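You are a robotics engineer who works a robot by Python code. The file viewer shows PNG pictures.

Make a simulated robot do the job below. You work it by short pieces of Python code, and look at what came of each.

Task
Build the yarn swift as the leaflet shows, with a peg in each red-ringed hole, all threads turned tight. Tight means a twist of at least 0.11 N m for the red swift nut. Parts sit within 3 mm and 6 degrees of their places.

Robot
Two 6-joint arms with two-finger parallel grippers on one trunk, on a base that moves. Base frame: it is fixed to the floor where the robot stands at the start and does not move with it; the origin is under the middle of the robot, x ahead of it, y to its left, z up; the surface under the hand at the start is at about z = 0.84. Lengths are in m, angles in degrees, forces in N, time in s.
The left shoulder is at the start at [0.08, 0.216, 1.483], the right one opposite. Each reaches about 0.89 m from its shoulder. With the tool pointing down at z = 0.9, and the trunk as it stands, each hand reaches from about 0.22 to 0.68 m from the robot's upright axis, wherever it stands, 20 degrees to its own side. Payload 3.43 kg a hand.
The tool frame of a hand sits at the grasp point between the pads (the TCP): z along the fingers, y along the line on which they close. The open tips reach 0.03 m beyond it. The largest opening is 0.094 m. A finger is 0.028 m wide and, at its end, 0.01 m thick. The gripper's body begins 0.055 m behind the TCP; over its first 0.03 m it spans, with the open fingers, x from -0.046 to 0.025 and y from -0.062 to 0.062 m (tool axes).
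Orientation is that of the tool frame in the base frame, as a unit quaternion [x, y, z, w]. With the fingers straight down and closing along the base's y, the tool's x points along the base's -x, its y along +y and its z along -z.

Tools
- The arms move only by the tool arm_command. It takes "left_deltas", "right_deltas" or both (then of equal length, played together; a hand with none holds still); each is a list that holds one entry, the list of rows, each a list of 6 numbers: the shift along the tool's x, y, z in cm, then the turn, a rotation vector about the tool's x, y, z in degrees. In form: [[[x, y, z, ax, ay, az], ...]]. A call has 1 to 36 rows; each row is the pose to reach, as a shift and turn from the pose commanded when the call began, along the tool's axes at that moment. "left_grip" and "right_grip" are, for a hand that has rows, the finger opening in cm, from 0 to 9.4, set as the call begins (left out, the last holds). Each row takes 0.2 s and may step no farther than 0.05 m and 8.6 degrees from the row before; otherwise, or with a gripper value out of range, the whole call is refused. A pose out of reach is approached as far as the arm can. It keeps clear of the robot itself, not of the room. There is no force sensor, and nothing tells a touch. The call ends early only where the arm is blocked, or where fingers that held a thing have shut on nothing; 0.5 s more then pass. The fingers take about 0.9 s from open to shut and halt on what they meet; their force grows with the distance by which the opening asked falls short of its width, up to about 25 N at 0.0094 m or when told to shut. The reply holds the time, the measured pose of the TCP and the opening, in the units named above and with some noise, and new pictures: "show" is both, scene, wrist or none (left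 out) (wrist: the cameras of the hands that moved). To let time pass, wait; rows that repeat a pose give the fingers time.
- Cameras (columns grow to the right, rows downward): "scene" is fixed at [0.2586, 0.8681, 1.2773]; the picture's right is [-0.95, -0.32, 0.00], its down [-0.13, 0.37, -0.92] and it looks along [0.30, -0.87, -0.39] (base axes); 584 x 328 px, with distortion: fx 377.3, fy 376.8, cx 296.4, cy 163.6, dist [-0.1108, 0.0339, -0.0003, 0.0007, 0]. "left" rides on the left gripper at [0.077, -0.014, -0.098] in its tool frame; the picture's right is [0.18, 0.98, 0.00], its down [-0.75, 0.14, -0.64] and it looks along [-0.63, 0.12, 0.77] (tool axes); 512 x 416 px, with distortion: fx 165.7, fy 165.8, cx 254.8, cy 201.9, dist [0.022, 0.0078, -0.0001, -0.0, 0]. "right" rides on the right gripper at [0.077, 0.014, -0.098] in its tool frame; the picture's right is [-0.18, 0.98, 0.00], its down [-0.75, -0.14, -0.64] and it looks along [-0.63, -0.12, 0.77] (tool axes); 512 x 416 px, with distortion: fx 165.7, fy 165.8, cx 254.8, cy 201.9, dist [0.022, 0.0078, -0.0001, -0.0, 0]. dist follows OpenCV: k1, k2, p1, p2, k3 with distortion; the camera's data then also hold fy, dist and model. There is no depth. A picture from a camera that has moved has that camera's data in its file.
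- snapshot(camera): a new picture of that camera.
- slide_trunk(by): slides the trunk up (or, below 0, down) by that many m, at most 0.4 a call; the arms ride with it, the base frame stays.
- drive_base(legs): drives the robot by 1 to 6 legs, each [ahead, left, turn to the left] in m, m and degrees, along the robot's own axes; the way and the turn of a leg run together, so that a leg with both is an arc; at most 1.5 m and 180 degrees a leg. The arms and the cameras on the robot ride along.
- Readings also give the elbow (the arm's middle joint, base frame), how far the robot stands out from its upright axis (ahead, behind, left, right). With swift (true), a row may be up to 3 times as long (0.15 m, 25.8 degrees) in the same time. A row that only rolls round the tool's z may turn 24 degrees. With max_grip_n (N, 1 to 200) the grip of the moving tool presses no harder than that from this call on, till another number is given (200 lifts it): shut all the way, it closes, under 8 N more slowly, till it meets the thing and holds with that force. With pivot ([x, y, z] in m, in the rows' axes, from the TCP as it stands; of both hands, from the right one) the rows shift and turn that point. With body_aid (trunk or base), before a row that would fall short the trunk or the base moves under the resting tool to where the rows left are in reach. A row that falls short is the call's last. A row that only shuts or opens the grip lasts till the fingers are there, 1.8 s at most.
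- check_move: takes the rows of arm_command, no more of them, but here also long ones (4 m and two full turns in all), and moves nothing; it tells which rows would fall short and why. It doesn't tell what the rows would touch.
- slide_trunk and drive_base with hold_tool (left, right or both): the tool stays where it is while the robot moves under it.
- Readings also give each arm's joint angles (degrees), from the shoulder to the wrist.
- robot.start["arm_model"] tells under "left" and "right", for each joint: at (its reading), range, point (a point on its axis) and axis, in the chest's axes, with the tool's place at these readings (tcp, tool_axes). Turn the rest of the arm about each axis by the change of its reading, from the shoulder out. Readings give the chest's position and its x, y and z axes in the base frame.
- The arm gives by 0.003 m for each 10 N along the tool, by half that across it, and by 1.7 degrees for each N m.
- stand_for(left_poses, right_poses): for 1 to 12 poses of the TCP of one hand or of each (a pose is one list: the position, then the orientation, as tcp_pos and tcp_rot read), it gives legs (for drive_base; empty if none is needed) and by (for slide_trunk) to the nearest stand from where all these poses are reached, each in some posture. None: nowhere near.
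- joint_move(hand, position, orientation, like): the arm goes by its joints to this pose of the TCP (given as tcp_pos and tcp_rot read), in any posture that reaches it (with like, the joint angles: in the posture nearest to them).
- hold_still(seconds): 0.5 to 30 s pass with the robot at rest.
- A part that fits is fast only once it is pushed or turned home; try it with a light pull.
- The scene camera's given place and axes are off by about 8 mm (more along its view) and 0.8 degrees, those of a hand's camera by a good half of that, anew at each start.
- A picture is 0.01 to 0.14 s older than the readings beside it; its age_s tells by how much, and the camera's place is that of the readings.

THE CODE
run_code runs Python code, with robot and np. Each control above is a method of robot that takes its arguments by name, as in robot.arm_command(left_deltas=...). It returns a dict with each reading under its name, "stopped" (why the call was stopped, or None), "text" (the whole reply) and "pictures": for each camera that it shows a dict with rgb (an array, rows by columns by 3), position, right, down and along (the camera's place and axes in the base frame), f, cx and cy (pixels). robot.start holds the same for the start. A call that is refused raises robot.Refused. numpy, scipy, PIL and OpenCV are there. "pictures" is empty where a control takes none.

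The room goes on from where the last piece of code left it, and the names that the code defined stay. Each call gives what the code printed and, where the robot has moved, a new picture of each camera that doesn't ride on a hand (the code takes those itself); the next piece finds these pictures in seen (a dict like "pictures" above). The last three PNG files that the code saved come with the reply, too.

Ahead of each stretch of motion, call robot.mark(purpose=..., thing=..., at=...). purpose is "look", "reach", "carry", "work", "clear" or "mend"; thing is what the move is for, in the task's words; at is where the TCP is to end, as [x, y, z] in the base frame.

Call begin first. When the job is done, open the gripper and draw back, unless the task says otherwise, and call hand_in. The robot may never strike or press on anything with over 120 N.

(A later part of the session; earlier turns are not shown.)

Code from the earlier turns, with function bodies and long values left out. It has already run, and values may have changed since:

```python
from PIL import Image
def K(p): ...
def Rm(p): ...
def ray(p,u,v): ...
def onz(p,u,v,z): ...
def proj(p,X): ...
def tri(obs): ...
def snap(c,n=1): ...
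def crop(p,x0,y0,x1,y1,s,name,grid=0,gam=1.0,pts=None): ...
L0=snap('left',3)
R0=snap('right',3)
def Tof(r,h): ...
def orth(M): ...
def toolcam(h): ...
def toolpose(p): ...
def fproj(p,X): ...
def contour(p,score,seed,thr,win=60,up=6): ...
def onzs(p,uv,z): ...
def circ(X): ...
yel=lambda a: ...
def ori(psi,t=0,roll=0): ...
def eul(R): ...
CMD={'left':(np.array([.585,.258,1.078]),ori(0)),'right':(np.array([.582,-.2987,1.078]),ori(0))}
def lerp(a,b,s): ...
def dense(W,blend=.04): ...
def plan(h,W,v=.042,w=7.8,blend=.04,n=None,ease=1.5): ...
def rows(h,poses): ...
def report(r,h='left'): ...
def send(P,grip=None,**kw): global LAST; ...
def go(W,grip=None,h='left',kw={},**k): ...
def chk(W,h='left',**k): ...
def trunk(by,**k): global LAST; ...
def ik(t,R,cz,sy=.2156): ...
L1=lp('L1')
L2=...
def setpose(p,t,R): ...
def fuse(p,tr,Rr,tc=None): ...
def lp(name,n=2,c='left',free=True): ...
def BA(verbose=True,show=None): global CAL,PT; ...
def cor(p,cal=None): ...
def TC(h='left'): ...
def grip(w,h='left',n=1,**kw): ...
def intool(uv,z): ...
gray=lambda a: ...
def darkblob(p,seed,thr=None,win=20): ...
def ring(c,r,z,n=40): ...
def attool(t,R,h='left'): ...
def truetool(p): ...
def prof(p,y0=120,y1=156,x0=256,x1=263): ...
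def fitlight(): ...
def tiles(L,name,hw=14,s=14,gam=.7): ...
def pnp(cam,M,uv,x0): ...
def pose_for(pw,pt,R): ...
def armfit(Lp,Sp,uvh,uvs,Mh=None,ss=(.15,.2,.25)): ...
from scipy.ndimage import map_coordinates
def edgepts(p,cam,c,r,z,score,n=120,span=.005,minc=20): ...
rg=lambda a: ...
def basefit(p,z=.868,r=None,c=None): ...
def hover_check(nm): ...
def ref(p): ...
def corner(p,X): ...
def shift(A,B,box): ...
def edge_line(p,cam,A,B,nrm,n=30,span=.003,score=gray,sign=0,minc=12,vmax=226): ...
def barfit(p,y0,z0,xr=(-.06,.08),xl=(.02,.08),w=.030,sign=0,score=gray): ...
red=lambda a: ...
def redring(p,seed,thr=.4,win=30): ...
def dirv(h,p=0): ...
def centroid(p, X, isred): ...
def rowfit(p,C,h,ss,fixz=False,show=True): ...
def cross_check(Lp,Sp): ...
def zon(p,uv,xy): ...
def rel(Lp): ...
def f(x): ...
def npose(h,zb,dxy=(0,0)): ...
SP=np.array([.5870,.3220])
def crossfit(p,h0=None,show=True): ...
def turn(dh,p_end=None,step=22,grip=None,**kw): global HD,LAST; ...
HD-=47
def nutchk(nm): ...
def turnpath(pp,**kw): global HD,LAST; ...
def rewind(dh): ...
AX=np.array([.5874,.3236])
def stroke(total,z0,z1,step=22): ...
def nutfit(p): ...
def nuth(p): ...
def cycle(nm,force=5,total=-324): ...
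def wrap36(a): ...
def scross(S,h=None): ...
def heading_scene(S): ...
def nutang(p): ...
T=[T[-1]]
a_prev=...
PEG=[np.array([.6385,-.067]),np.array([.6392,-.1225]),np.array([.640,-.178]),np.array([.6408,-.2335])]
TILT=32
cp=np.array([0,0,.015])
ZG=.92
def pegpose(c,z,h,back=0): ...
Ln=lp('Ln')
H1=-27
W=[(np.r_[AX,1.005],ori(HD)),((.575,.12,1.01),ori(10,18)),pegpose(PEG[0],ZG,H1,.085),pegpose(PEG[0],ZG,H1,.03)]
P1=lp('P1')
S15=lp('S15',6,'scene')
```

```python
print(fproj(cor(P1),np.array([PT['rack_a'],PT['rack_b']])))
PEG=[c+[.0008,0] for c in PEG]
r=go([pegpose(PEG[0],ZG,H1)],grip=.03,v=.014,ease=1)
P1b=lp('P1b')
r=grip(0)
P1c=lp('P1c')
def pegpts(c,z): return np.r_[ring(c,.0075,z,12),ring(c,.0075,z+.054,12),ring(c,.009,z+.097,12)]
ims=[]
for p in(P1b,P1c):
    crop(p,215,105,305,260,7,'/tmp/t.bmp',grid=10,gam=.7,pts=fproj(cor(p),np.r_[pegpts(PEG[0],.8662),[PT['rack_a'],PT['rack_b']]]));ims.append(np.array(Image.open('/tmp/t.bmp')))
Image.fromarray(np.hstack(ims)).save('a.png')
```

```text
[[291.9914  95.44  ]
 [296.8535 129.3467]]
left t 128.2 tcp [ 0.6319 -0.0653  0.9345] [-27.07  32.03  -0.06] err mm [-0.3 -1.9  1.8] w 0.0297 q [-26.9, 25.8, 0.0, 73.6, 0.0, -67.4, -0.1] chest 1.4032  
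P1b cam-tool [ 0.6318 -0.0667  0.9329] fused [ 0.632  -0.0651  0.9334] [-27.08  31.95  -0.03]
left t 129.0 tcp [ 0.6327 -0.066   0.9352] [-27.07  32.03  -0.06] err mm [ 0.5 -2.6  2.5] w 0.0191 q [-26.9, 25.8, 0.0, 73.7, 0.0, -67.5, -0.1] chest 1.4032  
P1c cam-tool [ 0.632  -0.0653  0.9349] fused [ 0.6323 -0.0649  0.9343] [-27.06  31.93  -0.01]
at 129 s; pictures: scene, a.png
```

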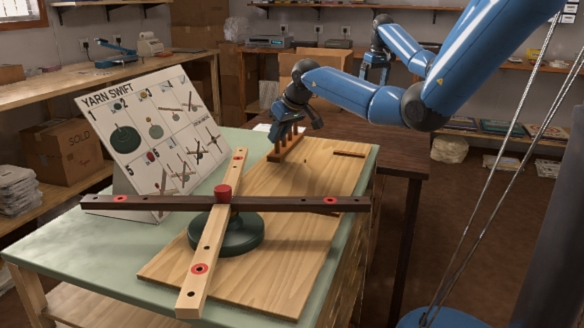

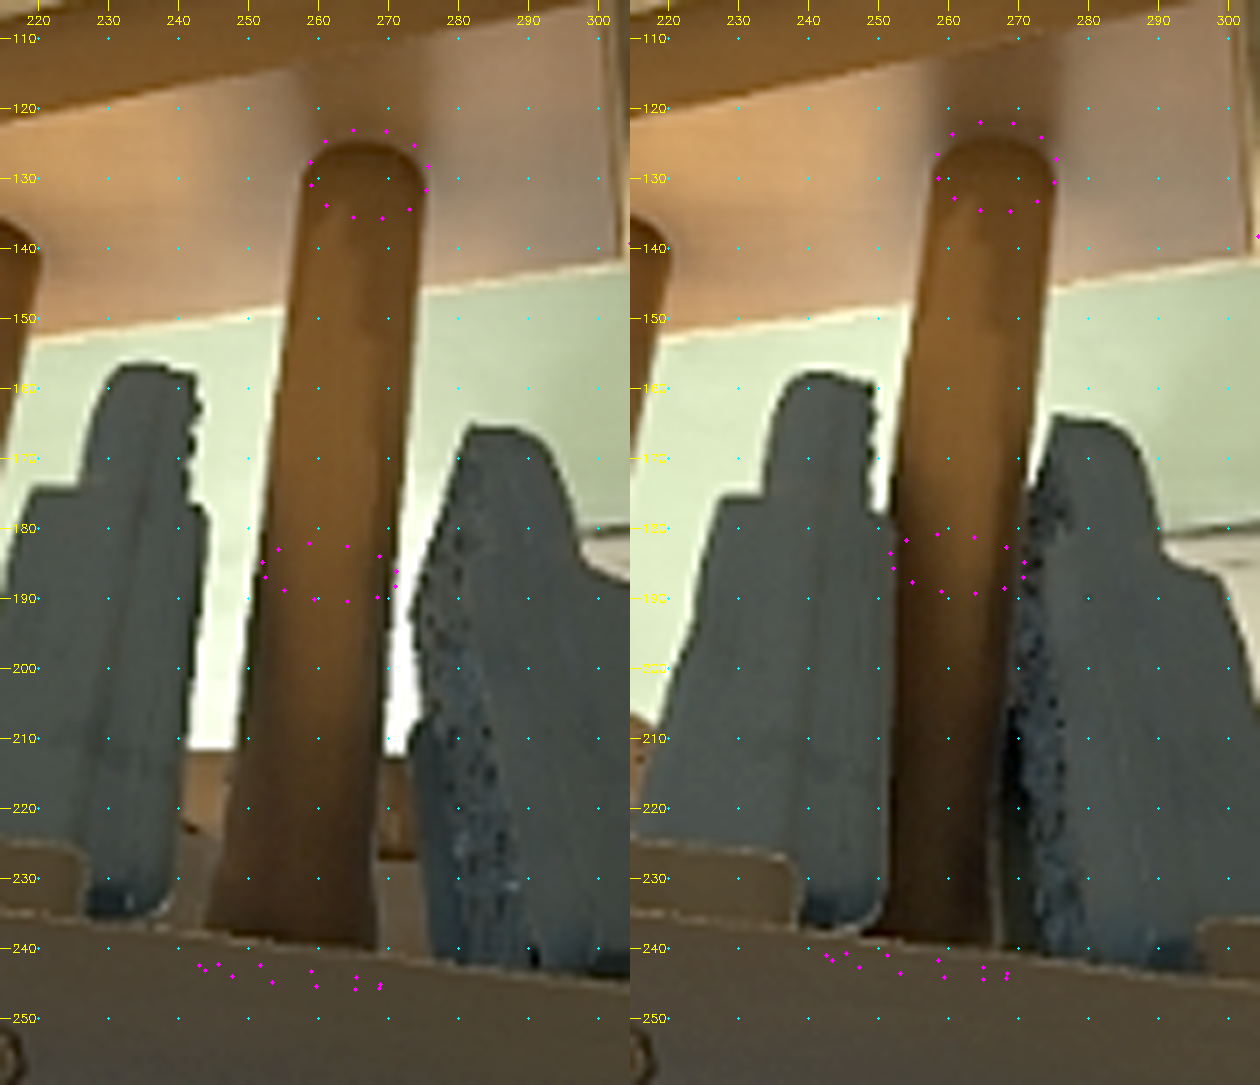

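```python
C0=np.array([.5874,.3222]);ZT=.9268
HOLE={k:C0+.2*dirv(a)[:2] for k,a in(('Ll',109.55),('Df',19.55),('Lr',-70.45),('Dn',199.55))};print(HOLE)
HH=22
W=[pegpose(PEG[0],1.02,H1),pegpose((.565,.2),1.04,0),pegpose(HOLE['Ll'],1.04,HH),pegpose(HOLE['Ll'],1.008,HH)]
robot.mark(purpose='carry',thing='peg',at=list(pegpose(HOLE['Ll'],.981,HH)[0]))
chk(W,blend=.045)
r=go(W,blend=.045,ease=2)
Q1=lp('Q1');SQ=lp('SQ1',6,'scene')
crop(Q1,190,60,340,245,6,'a.png',grid=10,gam=.7,pts=fproj(cor(Q1),np.r_[ring(HOLE['Ll'],.004,ZT,12),ring(HOLE['Ll'],.0075,1.008-.053,12)]))
crop(SQ,165,170,235,290,9,'b.png',grid=10,gam=.7)
```

```text
{'Ll': array([0.5205, 0.5107]), 'Df': array([0.7759, 0.3891]), 'Lr': array([0.6543, 0.1337]), 'Dn': array([0.3989, 0.2553])}
every row is in reach
left t 133.2 tcp [0.5126 0.506  1.0208] [22.03 32.14 -0.23] err mm [-0.5 -1.7  0.1] w 0.0191 q [37.1, 14.4, 0.0, 107.0, 8.1, -90.3, -12.8] chest 1.4032  
Q1 cam-tool [0.5138 0.5068 1.0215] fused [0.5132 0.5068 1.021 ] [22.04 32.02 -0.25]
at 133 s; pictures: scene, a.png, b.png
```

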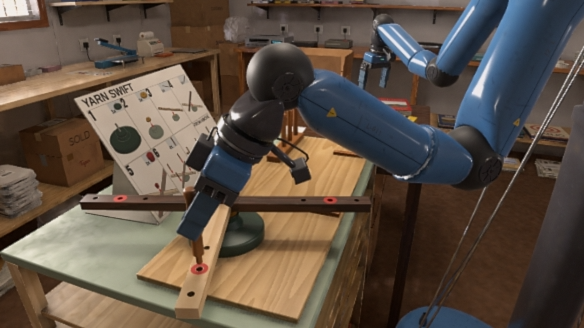

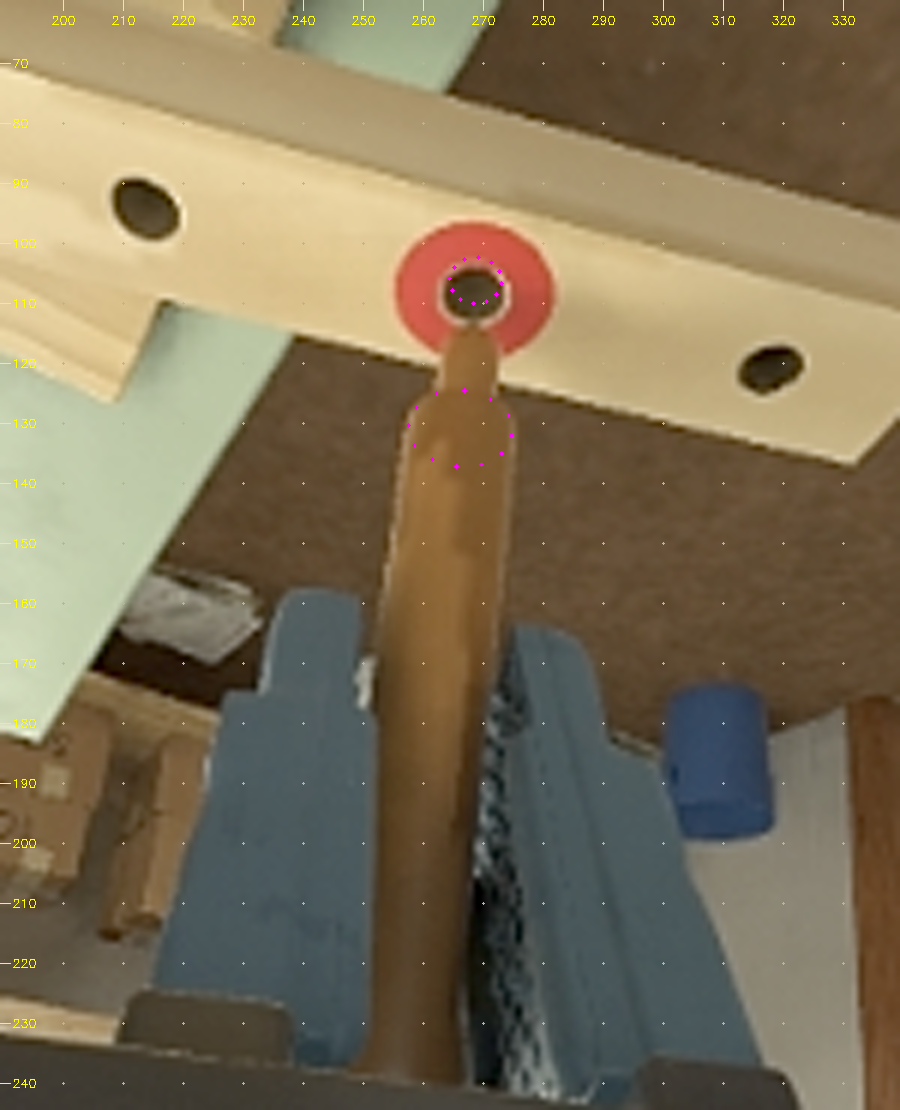

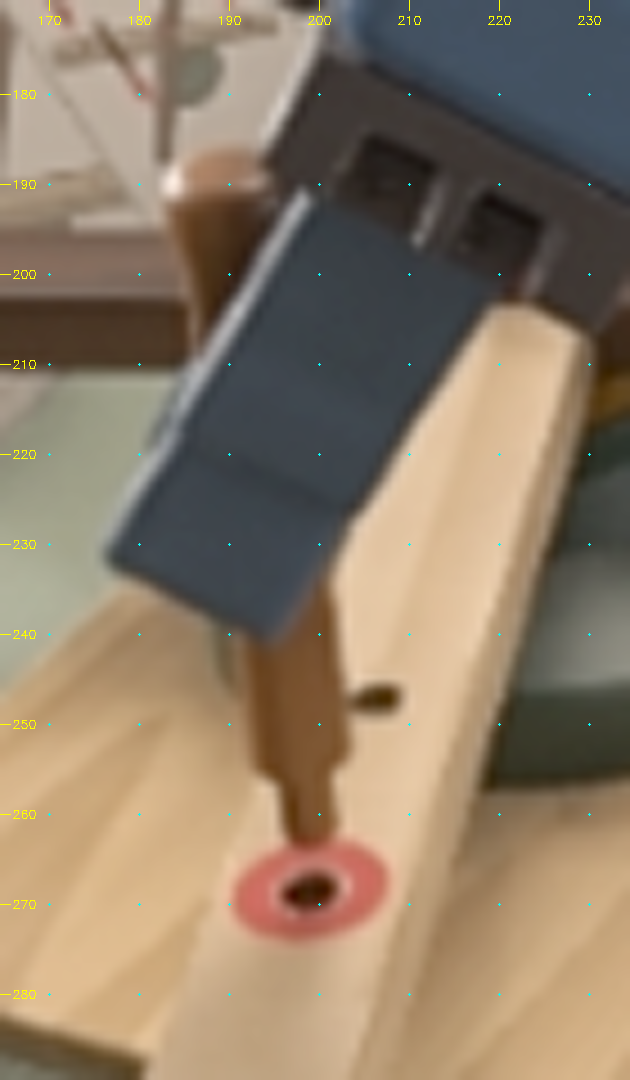

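```python
def lateral(p,hole,zsh,uvh=None,guess=0):
    c=cor(p);H=np.r_[hole,ZT]
    if uvh is None: uvh=centroid(p,onzs(c,[redring(p,fproj(c,H)[0],win=40)[0]],ZT)[0],False)
    d=ray(c,*uvh);H=c['position']+d*np.linalg.norm(H-c['position']);n=np.cross([0,0,1],d);n/=np.linalg.norm(n)
    img=p['rgb'].astype(float);out=[];pts=[]
    for dz,r_ in [(z,.004) for z in(-.012,-.0105,-.009,-.0075)]+[(z,.0078) for z in(.002,.005,.008,.011,.014,.02,.026)]:
        e=[]
        for sg in(-1,1):
            o=guess+sg*(r_+np.linspace(-.0028,.0028,57));uv=fproj(c,H+[0,0,zsh+dz-ZT]+o[:,None]*n)
            v=np.stack([map_coordinates(img[...,k],[uv[:,1],uv[:,0]],order=3,prefilter=False) for k in range(3)],1);k=np.linalg.norm(np.gradient(v,axis=0),axis=1).argmax();e.append(o[k]);pts.append(uv[k])
        out.append((dz*1000,(e[0]+e[1])*500,(e[1]-e[0])*1000))
    print(p['cam'],'hole uv',np.round(uvh,1),'n',n[:2]);print(np.array(out).T.round(2));return n[:2],np.array(out),np.array(pts+[uvh])
def pegview(Q,S,hole,zsh,uq=None,us=None):
    a=lateral(Q,hole,zsh,uq);b=lateral(S,hole,zsh,us)
    tiles([(Q,a[2][-1]+[0,10],a[2]),(S,b[2][-1]+[0,-10],b[2])],'a.png',hw=24,s=16);return a,b
a,b=pegview(Q1,SQ,HOLE['Ll'],.954,darkblob(Q1,(268.3,108.3))[0],darkblob(SQ,(199,268.6))[0])
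print(rowfit(Q1,np.r_[C0+[.002,.001],ZT],109.6,[.15,.25],True))
```

```text
left hole uv [268.  118.5] n [-0.5058  0.8627]
[[-12.   -10.5   -9.    -7.5    2.     5.     8.    11.    14.    20.    26.  ]
 [  0.     0.     2.35   2.35  -0.4   -0.25  -0.4   -0.45  -0.7   -0.9   -0.75]
 [ 13.6   13.6    8.9    8.7   17.4   17.3   17.8   17.1   17.6   17.6   18.1 ]]
scene hole uv [199.  268.7] n [0.7918 0.6108]
[[-12.   -10.5   -9.    -7.5    2.     5.     8.    11.    14.    20.    26.  ]
 [ -1.55  -1.55  -1.65  -1.7   -2.15  -1.85  -2.05  -2.45  -0.9   -0.75  -0.65]
 [  8.5    8.3    8.3    8.4   14.9   14.1   14.1   14.9   17.8   18.7   18.7 ]]
  row [  0.59     0.3232   0.9268 109.7819   0.1857] res [ 0. -0.  0. -0.]
[  0.59     0.3232   0.9268 109.7819   0.1857]
at 133 s; pictures: a.png
```

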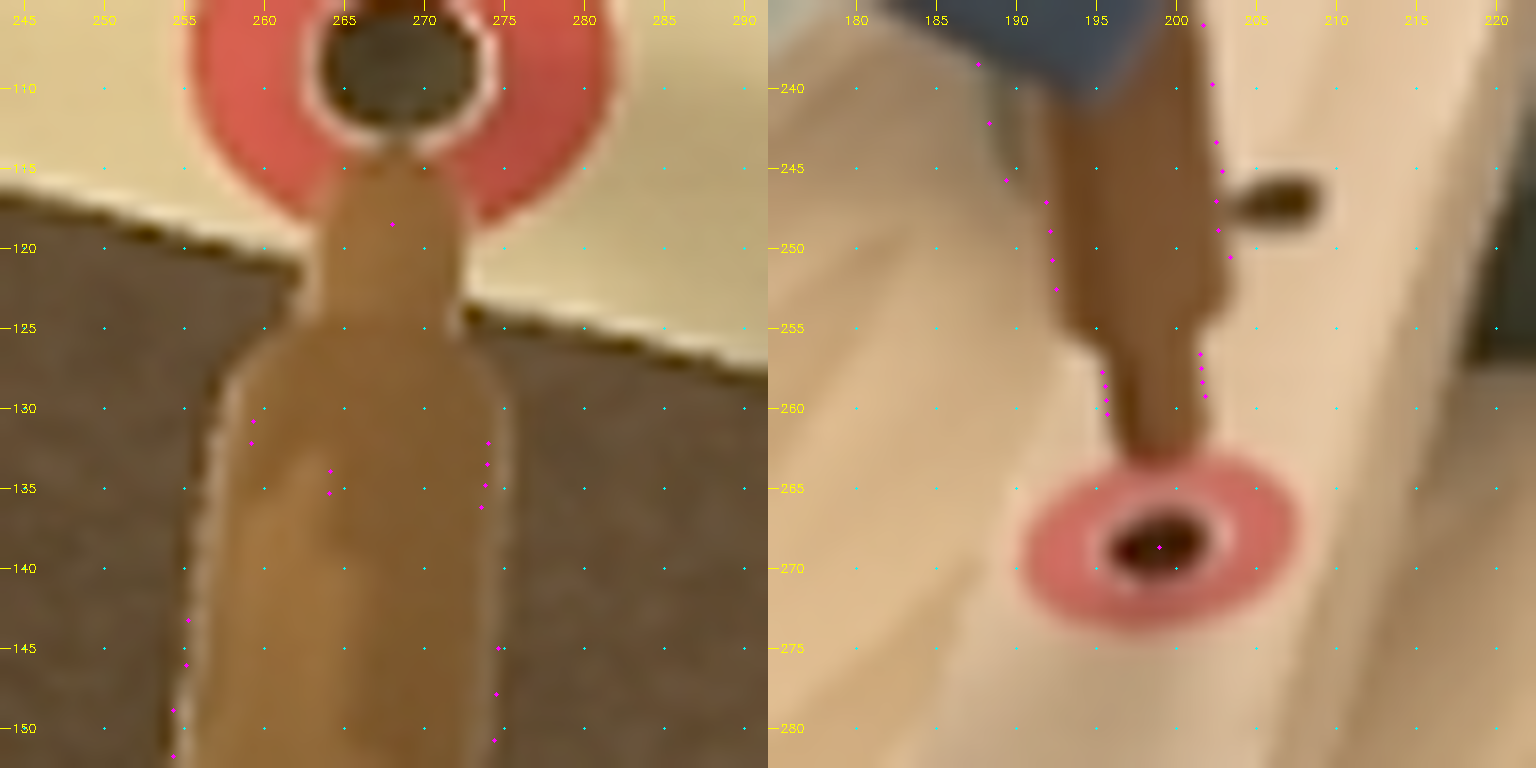

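```python
a,b=pegview(Q1,SQ,HOLE['Ll'],.953,np.array([268.4,108.3]),np.array([199,268.7]))
for nm,(o1,o2) in dict(ten=(np.median(a[1][:4,1]),np.median(b[1][:4,1])),sh=(np.median(a[1][4:8,1]),np.median(b[1][4:8,1]))).items(): print(nm,np.linalg.solve([a[0],b[0]],[o1,o2]))
t,R=truetool(Q1);print(onzs(cor(Q1),[(268.4,108.3)],ZT),tri([(cor(Q1),268.4,108.3),(cor(SQ),199,268.7)]))
print(tri([(cor(Q1),267.7,117),(cor(SQ),199,262.3)]),tri([(cor(Q1),266.2,131),(cor(SQ),198,253.6)]))
```

```text
left hole uv [268.4 108.3] n [-0.5011  0.8654]
[[-12.   -10.5   -9.    -7.5    2.     5.     8.    11.    14.    20.    26.  ]
 [  0.8    0.35   1.05   0.35   0.2    0.35   0.1    0.2    0.3    0.3    0.15]
 [  8.2    9.1   10.5    9.7   16.8   16.7   16.8   16.8   16.6   16.8   16.7 ]]
scene hole uv [199.  268.7] n [0.7918 0.6108]
[[-12.   -10.5   -9.    -7.5    2.     5.     8.    11.    14.    20.    26.  ]
 [ -1.55  -1.5   -1.55  -1.6   -2.1   -2.1   -2.75  -2.35  -0.95  -0.7   -0.85]
 [  8.7    8.4    8.3    8.4   15.    14.6   15.7   14.7   17.7   18.6   18.5 ]]
ten [-1.7075 -0.3242]
sh [-2.0657 -0.9649]
[[0.5224 0.5116 0.9268]] (array([0.5217, 0.5115, 0.9266]), [np.float64(0.0006811894256021251), np.float64(0.0006811894256022399)])
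(array([0.5204, 0.511 , 0.938 ]), [np.float64(0.0008085489084949368), np.float64(0.00080854890849499)]) (array([0.5201, 0.511 , 0.9534]), [np.float64(0.0011537373841859692), np.float64(0.0011537373841860046)])
at 133 s; pictures: a.png
```

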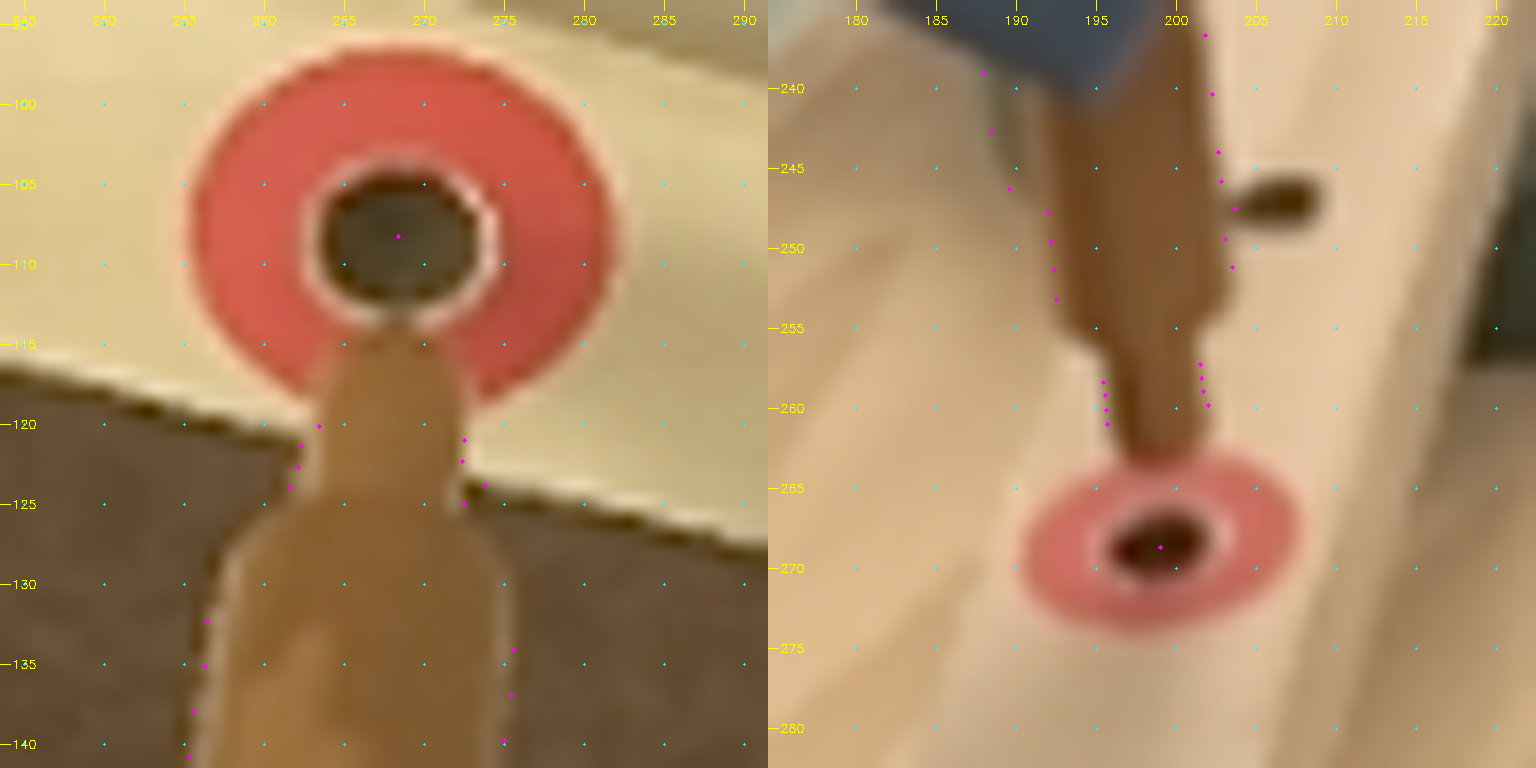

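```python
def nudge(d,v=.004,**k):
    t,R=CMD['left'];d=np.array(d)/1000.
    W=[(t+d,R)] if abs(d[2])<.004 else [(t+d*[1,1,.35],R),(t+d,R)]
    return go(W,v=v,blend=0,ease=.4,**k)
r=nudge((1.5,.5,-9.3))
Q2=lp('Q2');SQ2=lp('SQ2',6,'scene')
def hole_from_neigh(p,hole,ang):
    X=[onzs(cor(p),[centroid(p,onzs(cor(p),[darkblob(p,fproj(cor(p),np.r_[hole,ZT]+s*dirv(ang))[0]+[0,1])[0]],ZT)[0],False)],ZT)[0] for s in(-.05,.05)]
    m=(X[0]+X[1])/2;print('neigh',m,'span',np.linalg.norm(X[0]-X[1]).round(5));return fproj(cor(p),m)[0]
print(hole_from_neigh(Q1,HOLE['Ll'],109.6))
uq=hole_from_neigh(Q2,HOLE['Ll'],109.6)
a,b=pegview(Q2,SQ2,HOLE['Ll'],.944,uq,np.array([199,268.7]))
```

```text
left t 134.1 tcp [0.5136 0.5066 1.013 ] [22.11 32.05 -0.11] err mm [-1.  -1.6  1.6] w 0.0191 q [37.1, 14.0, 0.0, 106.0, 8.1, -88.9, -13.0] chest 1.4032  
Q2 cam-tool [0.5145 0.5091 1.0123] fused [0.5142 0.508  1.0122] [22.07 31.91 -0.13]
neigh [0.5228 0.5118 0.9268] span 0.10054
[268.3151 108.7586]
neigh [0.5224 0.5123 0.9268] span 0.10036
left hole uv [267.7 114.9] n [-0.5045  0.8634]
[[-12.   -10.5   -9.    -7.5    2.     5.     8.    11.    14.    20.    26.  ]
 [  1.15   0.4    0.5    0.     0.2    0.25   0.15   0.05   0.2    0.2   -0.05]
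 [  8.7    7.     7.    13.6   16.4   16.5   16.7   16.5   16.4   16.8   16.5 ]]
scene hole uv [199.  268.7] n [0.7918 0.6108]
[[-12.   -10.5   -9.    -7.5    2.     5.     8.    11.    14.    20.    26.  ]
 [ -0.3   -0.35  -0.4   -0.5   -0.9   -1.05  -1.15  -1.1   -1.05  -1.55  -0.2 ]
 [  8.     8.3    8.4    8.4   15.2   15.3   15.5   15.2   14.7   14.7   17.2 ]]
at 134 s; pictures: scene, a.png
```

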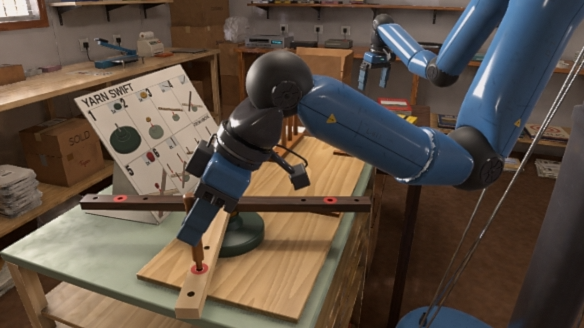

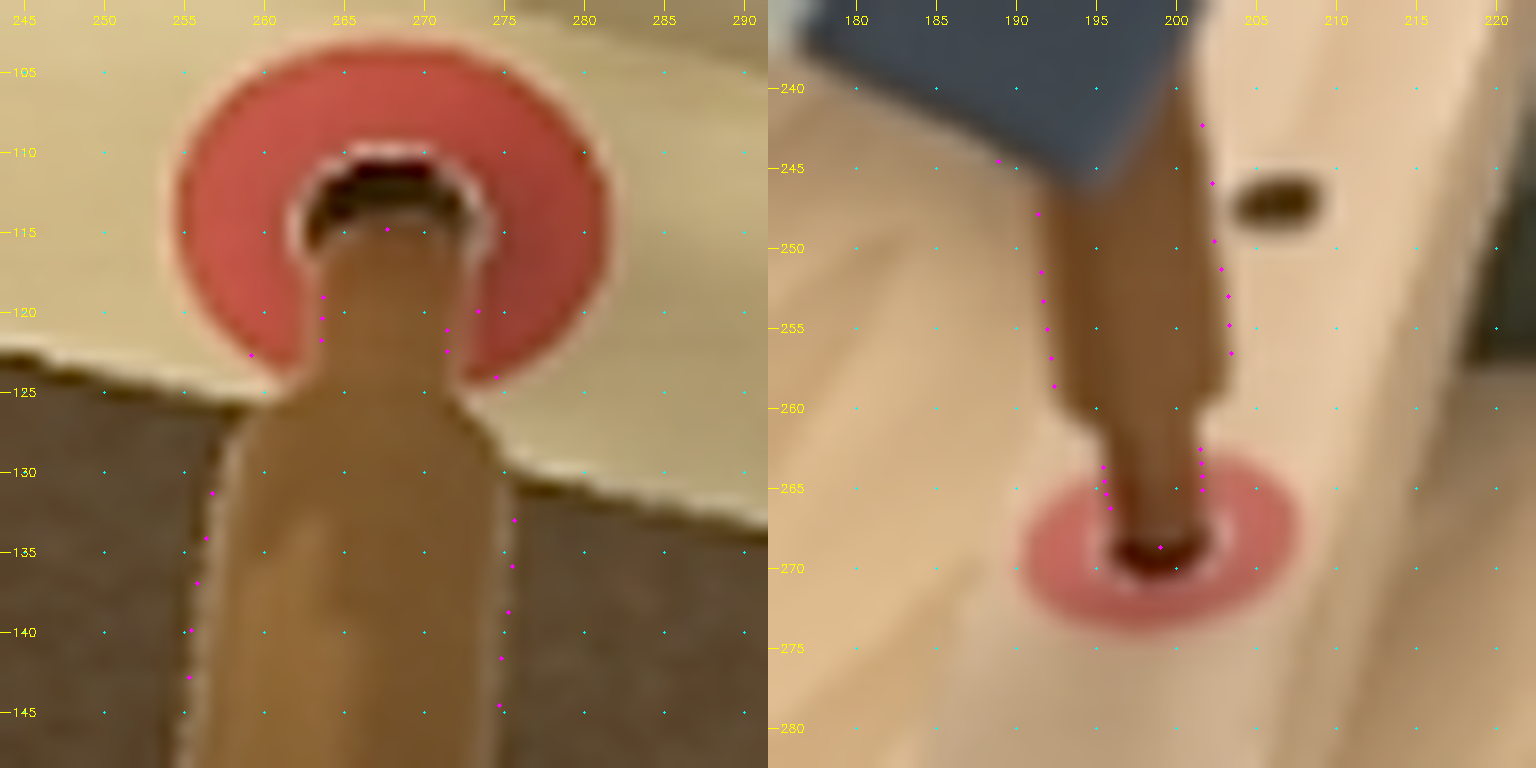

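```python
def state(Qref,Q,hole,ang,Sref=None,S=None,box=None):
    # hole (from its neighbours) relative to the peg's shoulder, along the vertical
    uq=hole_from_neigh(Q,hole,ang);sh=shift(Qref,Q,(254,128,280,150))
    t,R=truetool(Q);SHw=t+R@SHT;gap=SHw[2]-zon(Q,uq,SHw[:2])
    print('hole uv',uq.round(1),'shoulder gap mm',round(gap*1000,1),'peg shift px',sh[:2].round(2), '' if S is None else ('swift shift px',shift(Sref,S,box)[:2].round(2)));return gap
t,R=truetool(Q1);SHT=R.T@(onzs(cor(Q1),[(266.2,131)],.9534)[0]-t);print(SHT)
BOX=(180,285,205,315)
state(Q2,Q2,HOLE['Ll'],109.6)
r=nudge((.35,.05,-7.5),v=.003)
Q3=lp('Q3',free=False);SQ3=lp('SQ3',3,'scene');g=state(Q2,Q3,HOLE['Ll'],109.6,SQ2,SQ3,BOX)
tiles([(Q3,(267,128),None),(SQ3,(199,260),None)],'a.png',hw=24,s=14)
```

```text
[0.0277 0.0013 0.0624]
neigh [0.5224 0.5123 0.9268] span 0.10036
hole uv [267.7 114.9] shoulder gap mm 18.2 peg shift px [0. 0.] 
left t 135.2 tcp [0.5148 0.5069 1.0052] [22.11 32.05 -0.11] err mm [-0.2 -1.3  1.3] w 0.0191 q [37.0, 13.6, 0.0, 105.0, 8.0, -87.5, -13.1] chest 1.4032  
Q3 cam-tool [0.516  0.5063 1.0047] fused [0.5154 0.5066 1.0049] [22.06 31.98 -0.16]
neigh [0.5234 0.5113 0.9268] span 0.1006
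hole uv [267.6 121.2] shoulder gap mm 10.9 peg shift px [-0.64  5.63] ('swift shift px', array([-0.  ,  0.01]))
at 135 s; pictures: scene, a.png
```

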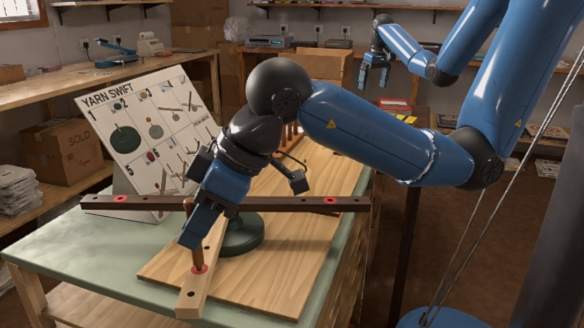

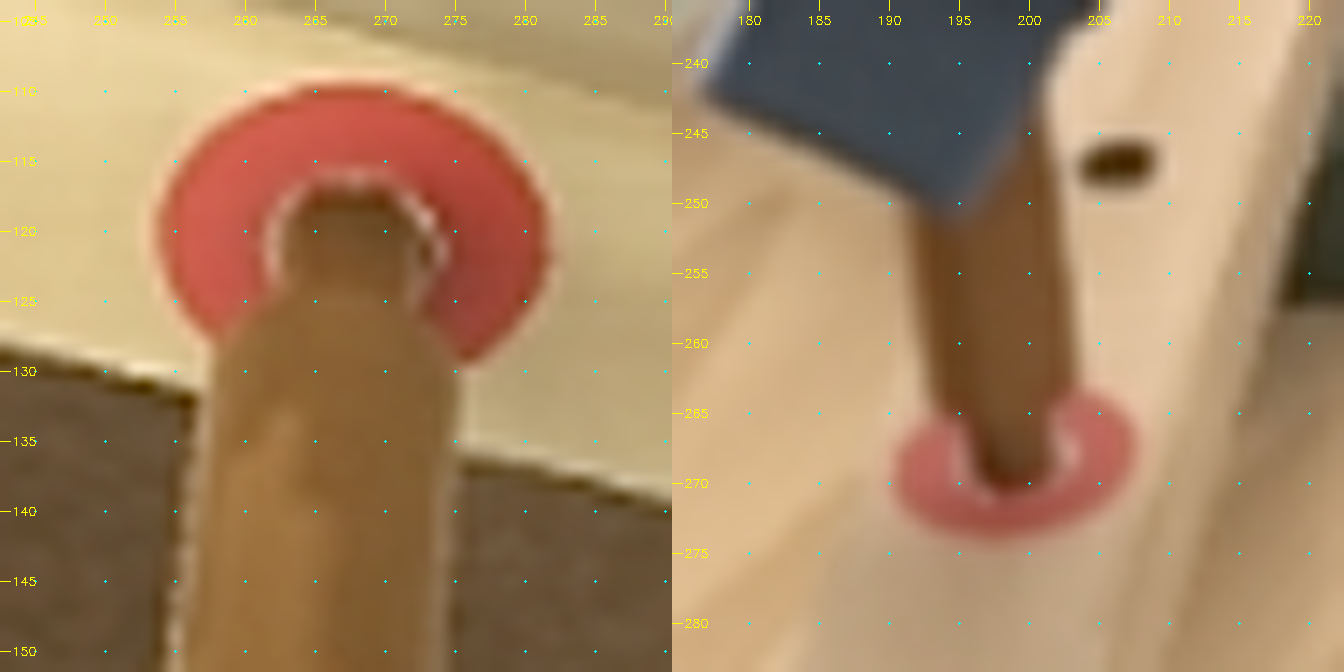

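```python
robot.mark(purpose='work',thing='peg',at=list(CMD['left'][0]-[0,0,.011]))
r=nudge((.15,.1,-12.5),v=.004)
Q4=lp('Q4',free=False);SQ4=lp('SQ4',3,'scene');g=state(Q2,Q4,HOLE['Ll'],109.6,SQ2,SQ4,BOX)
tiles([(Q4,(267,132),None),(SQ4,(199,260),None)],'a.png',hw=24,s=14)
```

```text
left t 136.1 tcp [0.5153 0.5053 0.9934] [22.11 32.05 -0.11] err mm [ 0.2 -3.   2. ] w 0.0191 q [37.0, 13.0, 0.0, 103.7, 8.0, -85.6, -13.3] chest 1.4032  
Q4 cam-tool [0.5168 0.5063 0.9922] fused [0.5161 0.5058 0.9928] [22.07 31.95 -0.12]
neigh [0.5223 0.5097 0.9268] span 0.09899
hole uv [266.8 130.6] shoulder gap mm 0.4 peg shift px [-0.48  2.36] ('swift shift px', array([0.02, 0.53]))
at 136 s; pictures: scene, a.png
```

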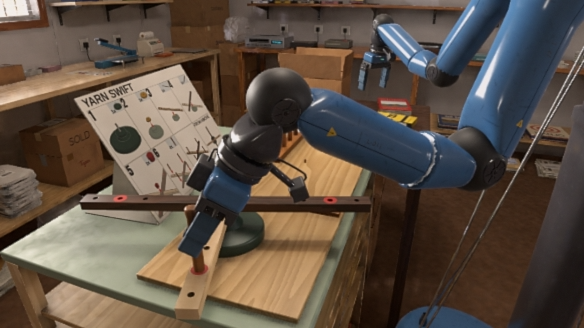

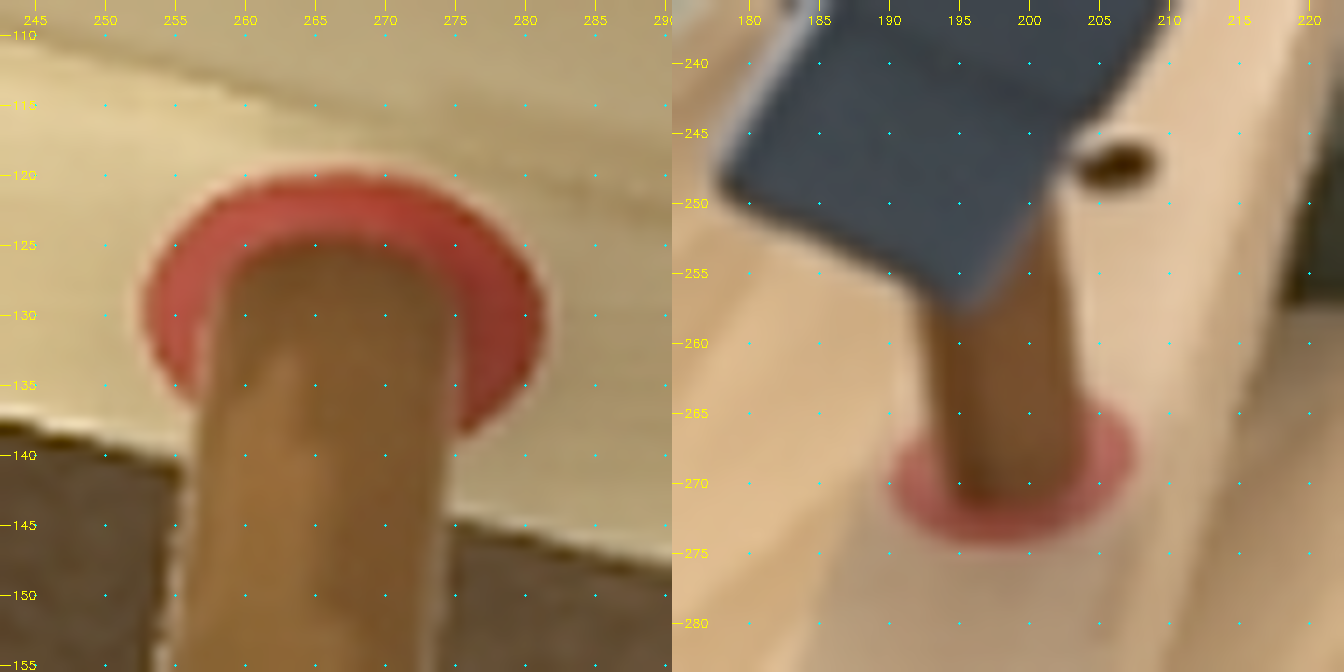

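```python
r=nudge((0,0,-3),v=.003)
Q5=lp('Q5',free=False);SQ5=lp('SQ5',3,'scene');g=state(Q2,Q5,HOLE['Ll'],109.6,SQ2,SQ5,BOX);print('base',shift(SQ2,SQ5,(245,212,268,240))[:2])
r=nudge((0,0,7),v=.004)
Q6=lp('Q6',free=False);SQ6=lp('SQ6',3,'scene');g=state(Q2,Q6,HOLE['Ll'],109.6,SQ2,SQ6,BOX)
tiles([(Q5,(267,132),None),(Q6,(267,132),None)],'a.png',hw=24,s=14)
```

```text
left t 136.8 tcp [0.5151 0.5063 0.9913] [22.08 32.07  0.02] err mm [-0.  -2.   2.9] w 0.0191 q [37.0, 12.8, 0.0, 103.4, 8.0, -85.1, -13.4] chest 1.4032  
Q5 cam-tool [0.5154 0.508  0.9897] fused [0.5152 0.5071 0.9905] [22.02 31.99 -0.  ]
neigh [0.5194 0.5095 0.9268] span 0.09629
hole uv [266.4 130.5] shoulder gap mm 0.6 peg shift px [-0.37  1.97] ('swift shift px', array([0.55, 3.43]))
base [0.0048 0.0269]
left t 137.6 tcp [0.5146 0.507  0.9971] [22.15 32.03 -0.24] err mm [-0.5 -1.3  1.7] w 0.0191 q [37.1, 13.1, 0.0, 104.1, 8.2, -86.2, -13.4] chest 1.4032  
Q6 cam-tool [0.515  0.5068 0.996 ] fused [0.5148 0.5069 0.9966] [22.13 31.93 -0.25]
neigh [0.5231 0.5112 0.9268] span 0.10072
hole uv [266.3 128.8] shoulder gap mm 2.4 peg shift px [-0.24  0.54] ('swift shift px', array([ 0.49, -0.  ]))
at 138 s; pictures: scene, a.png
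```

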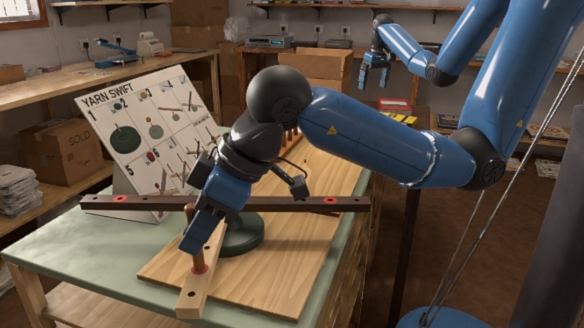

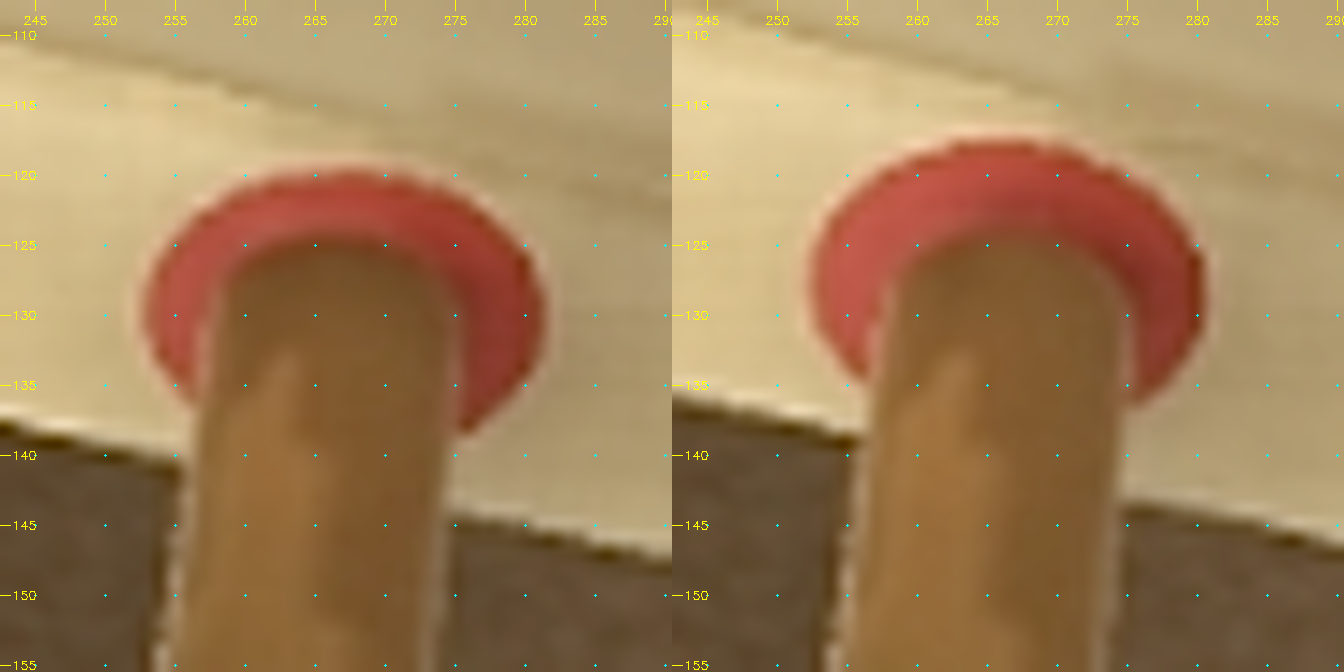

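```python
robot.mark(purpose='carry',thing='peg',at=list(CMD['left'][0]-[0,0,.003]))
r=nudge((0,0,-3.2),v=.004)
def release_and_fetch(i,h,via,nm):
    t,R=CMD['left'];back=t-.075*R[:,2]
    robot.mark(purpose='clear',thing='peg',at=list(back))
    r=send({'left':[(t,R)]*2},grip=.036)
    lp(nm+'rel')
    robot.mark(purpose='reach',thing='peg',at=list(pegpose(PEG[i],ZG,h)[0]))
    W=[(back,R)]+via+[pegpose(PEG[i],ZG,h,.09),pegpose(PEG[i],ZG,h,0)]
    chk(W,blend=.025)
    r=go(W,blend=.025,ease=2.5)
    p=lp(nm);crop(p,190,90,330,245,6,'a.png',grid=10,gam=.7,pts=fproj(cor(p),pegpts(PEG[i],.8662)));return p
H2=-31
P2=release_and_fetch(1,H2,[((.54,.2,1.05),ori(-5,TILT))],'P2')
S16=lp('S16',4,'scene');crop(S16,165,190,235,300,8,'b.png',grid=10,gam=.7)
rowfit(S16,np.r_[SP,.9275],19.6,[-.25,-.2,-.15,.15,.2,.25]);rowfit(S16,np.r_[SP,.9275],109.6,[-.25,-.2,-.15,.15,.25])
```

```text
left t 138.2 tcp [0.5148 0.5069 0.9942] [22.11 32.05 -0.11] err mm [-0.3 -1.4  2. ] w 0.0191 q [37.1, 13.0, 0.0, 103.7, 8.1, -85.6, -13.4] chest 1.4032  
left t 139.2 tcp [0.5145 0.5072 0.9937] [22.11 32.05 -0.11] err mm [-0.6 -1.1  1.5] w 0.0362 q [37.1, 12.8, 0.0, 103.8, 8.1, -85.6, -13.4] chest 1.4032  
P2rel cam-tool [0.514  0.5078 0.9932] fused [0.5145 0.5078 0.9931] [22.09 31.97 -0.21]
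every row is in reach
left t 144.0 tcp [ 0.6338 -0.1209  0.9346] [-30.94  32.14   0.1 ] err mm [ 0.6 -2.5  1.9] w 0.0362 q [-31.4, 30.9, 0.0, 65.2, -0.4, -63.9, 0.5] chest 1.4032  
P2 cam-tool [ 0.6343 -0.1228  0.9341] fused [ 0.6338 -0.1207  0.9338] [-31.05  32.1    0.18]
  row [ 0.5871  0.3243  0.9286 19.5964  0.729 ] res [ 0.  -0.1 -0.1  0.1  0.1 -0.1  0.1  0.2 -0.1 -0.1  0.1 -0. ]
  row [  0.5926   0.3171   0.923  109.5688  -0.7502] res [ 0.1 -0.2 -0.1  0.  -0.2  0.1  0.5  0.1 -0.3 -0.1]
at 144 s; pictures: scene, a.png, b.png
```

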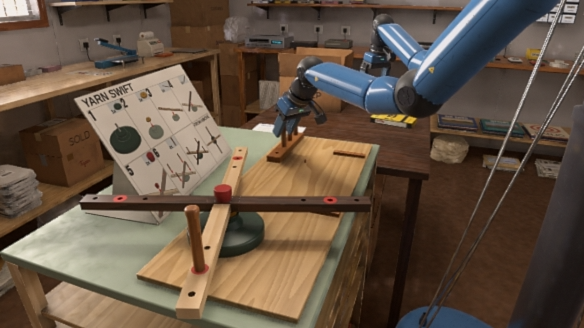

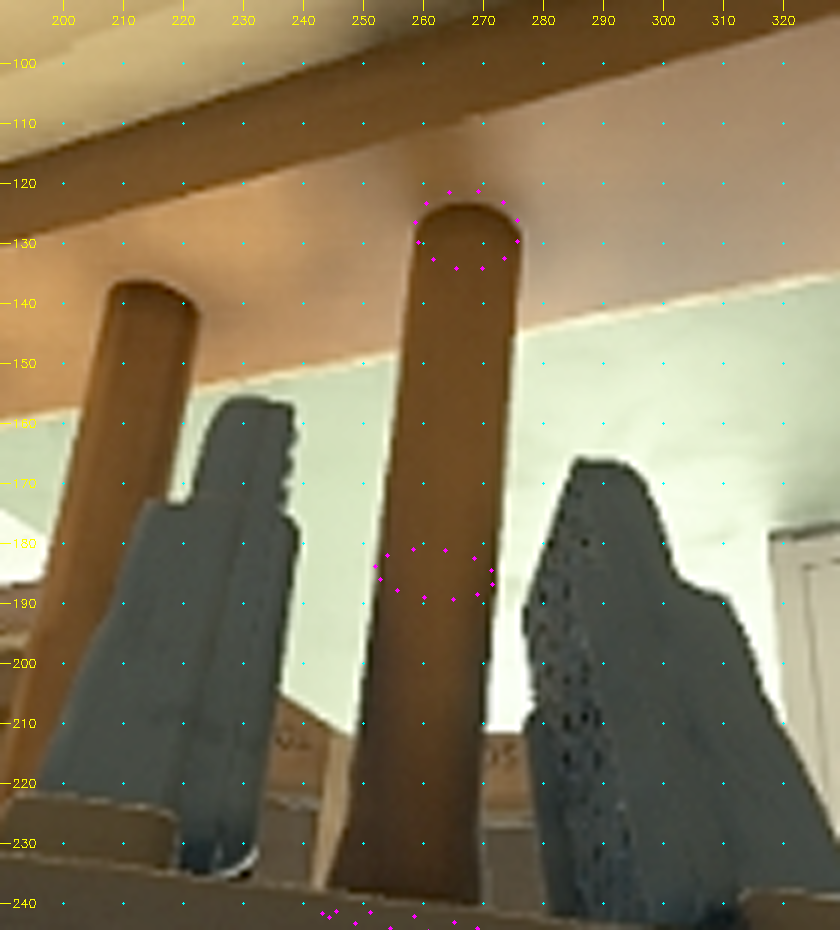

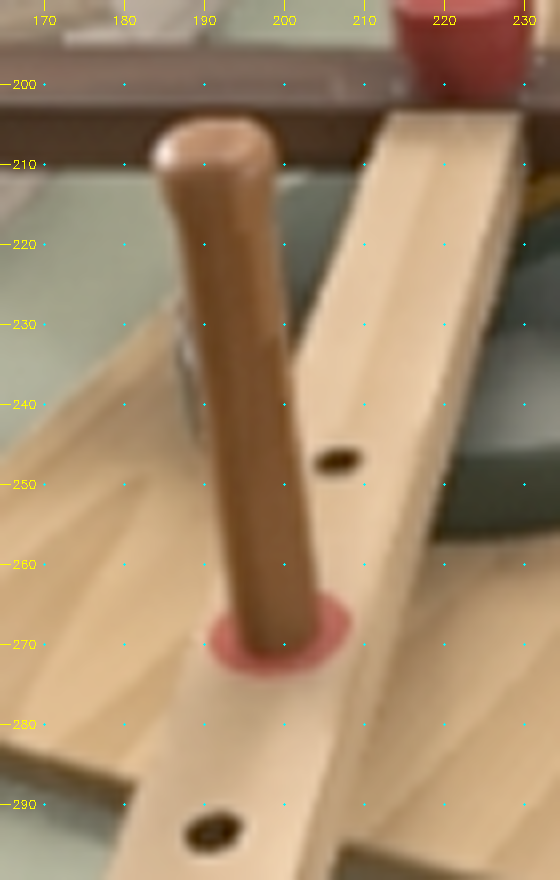

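```python
US={k:centroid(S16,onzs(cor(S16),[redring(S16,fproj(cor(S16),np.r_[HOLE[k],ZT])[0])[0]],ZT)[0],True) for k in('Df','Lr','Dn')};print(US)
r=grip(0);P2c=lp('P2c')
HH=16;hp=HOLE['Df']+[.001,.0005]
W=[pegpose(PEG[1],1.02,H2),pegpose((.68,.19),1.04,-5),pegpose(hp,1.035,HH),pegpose(hp,1.002,HH)]
robot.mark(purpose='carry',thing='peg',at=list(pegpose(hp,.981,HH)[0]))
chk(W,blend=.045)
r=go(W,blend=.045,ease=2)
Q7=lp('Q7');SQ7=lp('SQ7',6,'scene')
crop(Q7,190,40,340,245,5,'b.png',grid=10,gam=.7,pts=fproj(cor(Q7),ring(HOLE['Df'],.004,ZT,12)))
tiles([(Q7,(267,122),None),(SQ7,US['Df']+[0,-10],None)],'a.png',hw=24,s=16)
```

```text
{'Df': array([119.7618, 198.1878]), 'Lr': array([237.1056, 157.7423]), 'Dn': array([329.7358, 199.4421])}
left t 144.7 tcp [ 0.6327 -0.1209  0.9344] [-30.94  32.14   0.1 ] err mm [-0.5 -2.5  1.7] w 0.019 q [-31.3, 30.8, 0.0, 65.2, -0.4, -63.9, 0.4] chest 1.4032  
P2c cam-tool [ 0.6334 -0.1204  0.9337] fused [ 0.6331 -0.1199  0.9336] [-31.02  32.08   0.15]
every row is in reach
left t 148.7 tcp [0.7691 0.385  1.0166] [15.72 32.35 -0.13] err mm [-0.1 -2.4  1.9] w 0.019 q [13.5, 44.7, 0.0, 55.2, -1.2, -67.5, 2.4] chest 1.4032  
Q7 cam-tool [0.7701 0.386  1.0152] fused [0.7695 0.3861 1.0155] [15.79 32.28 -0.14]
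at 149 s; pictures: scene, b.png, a.png
```

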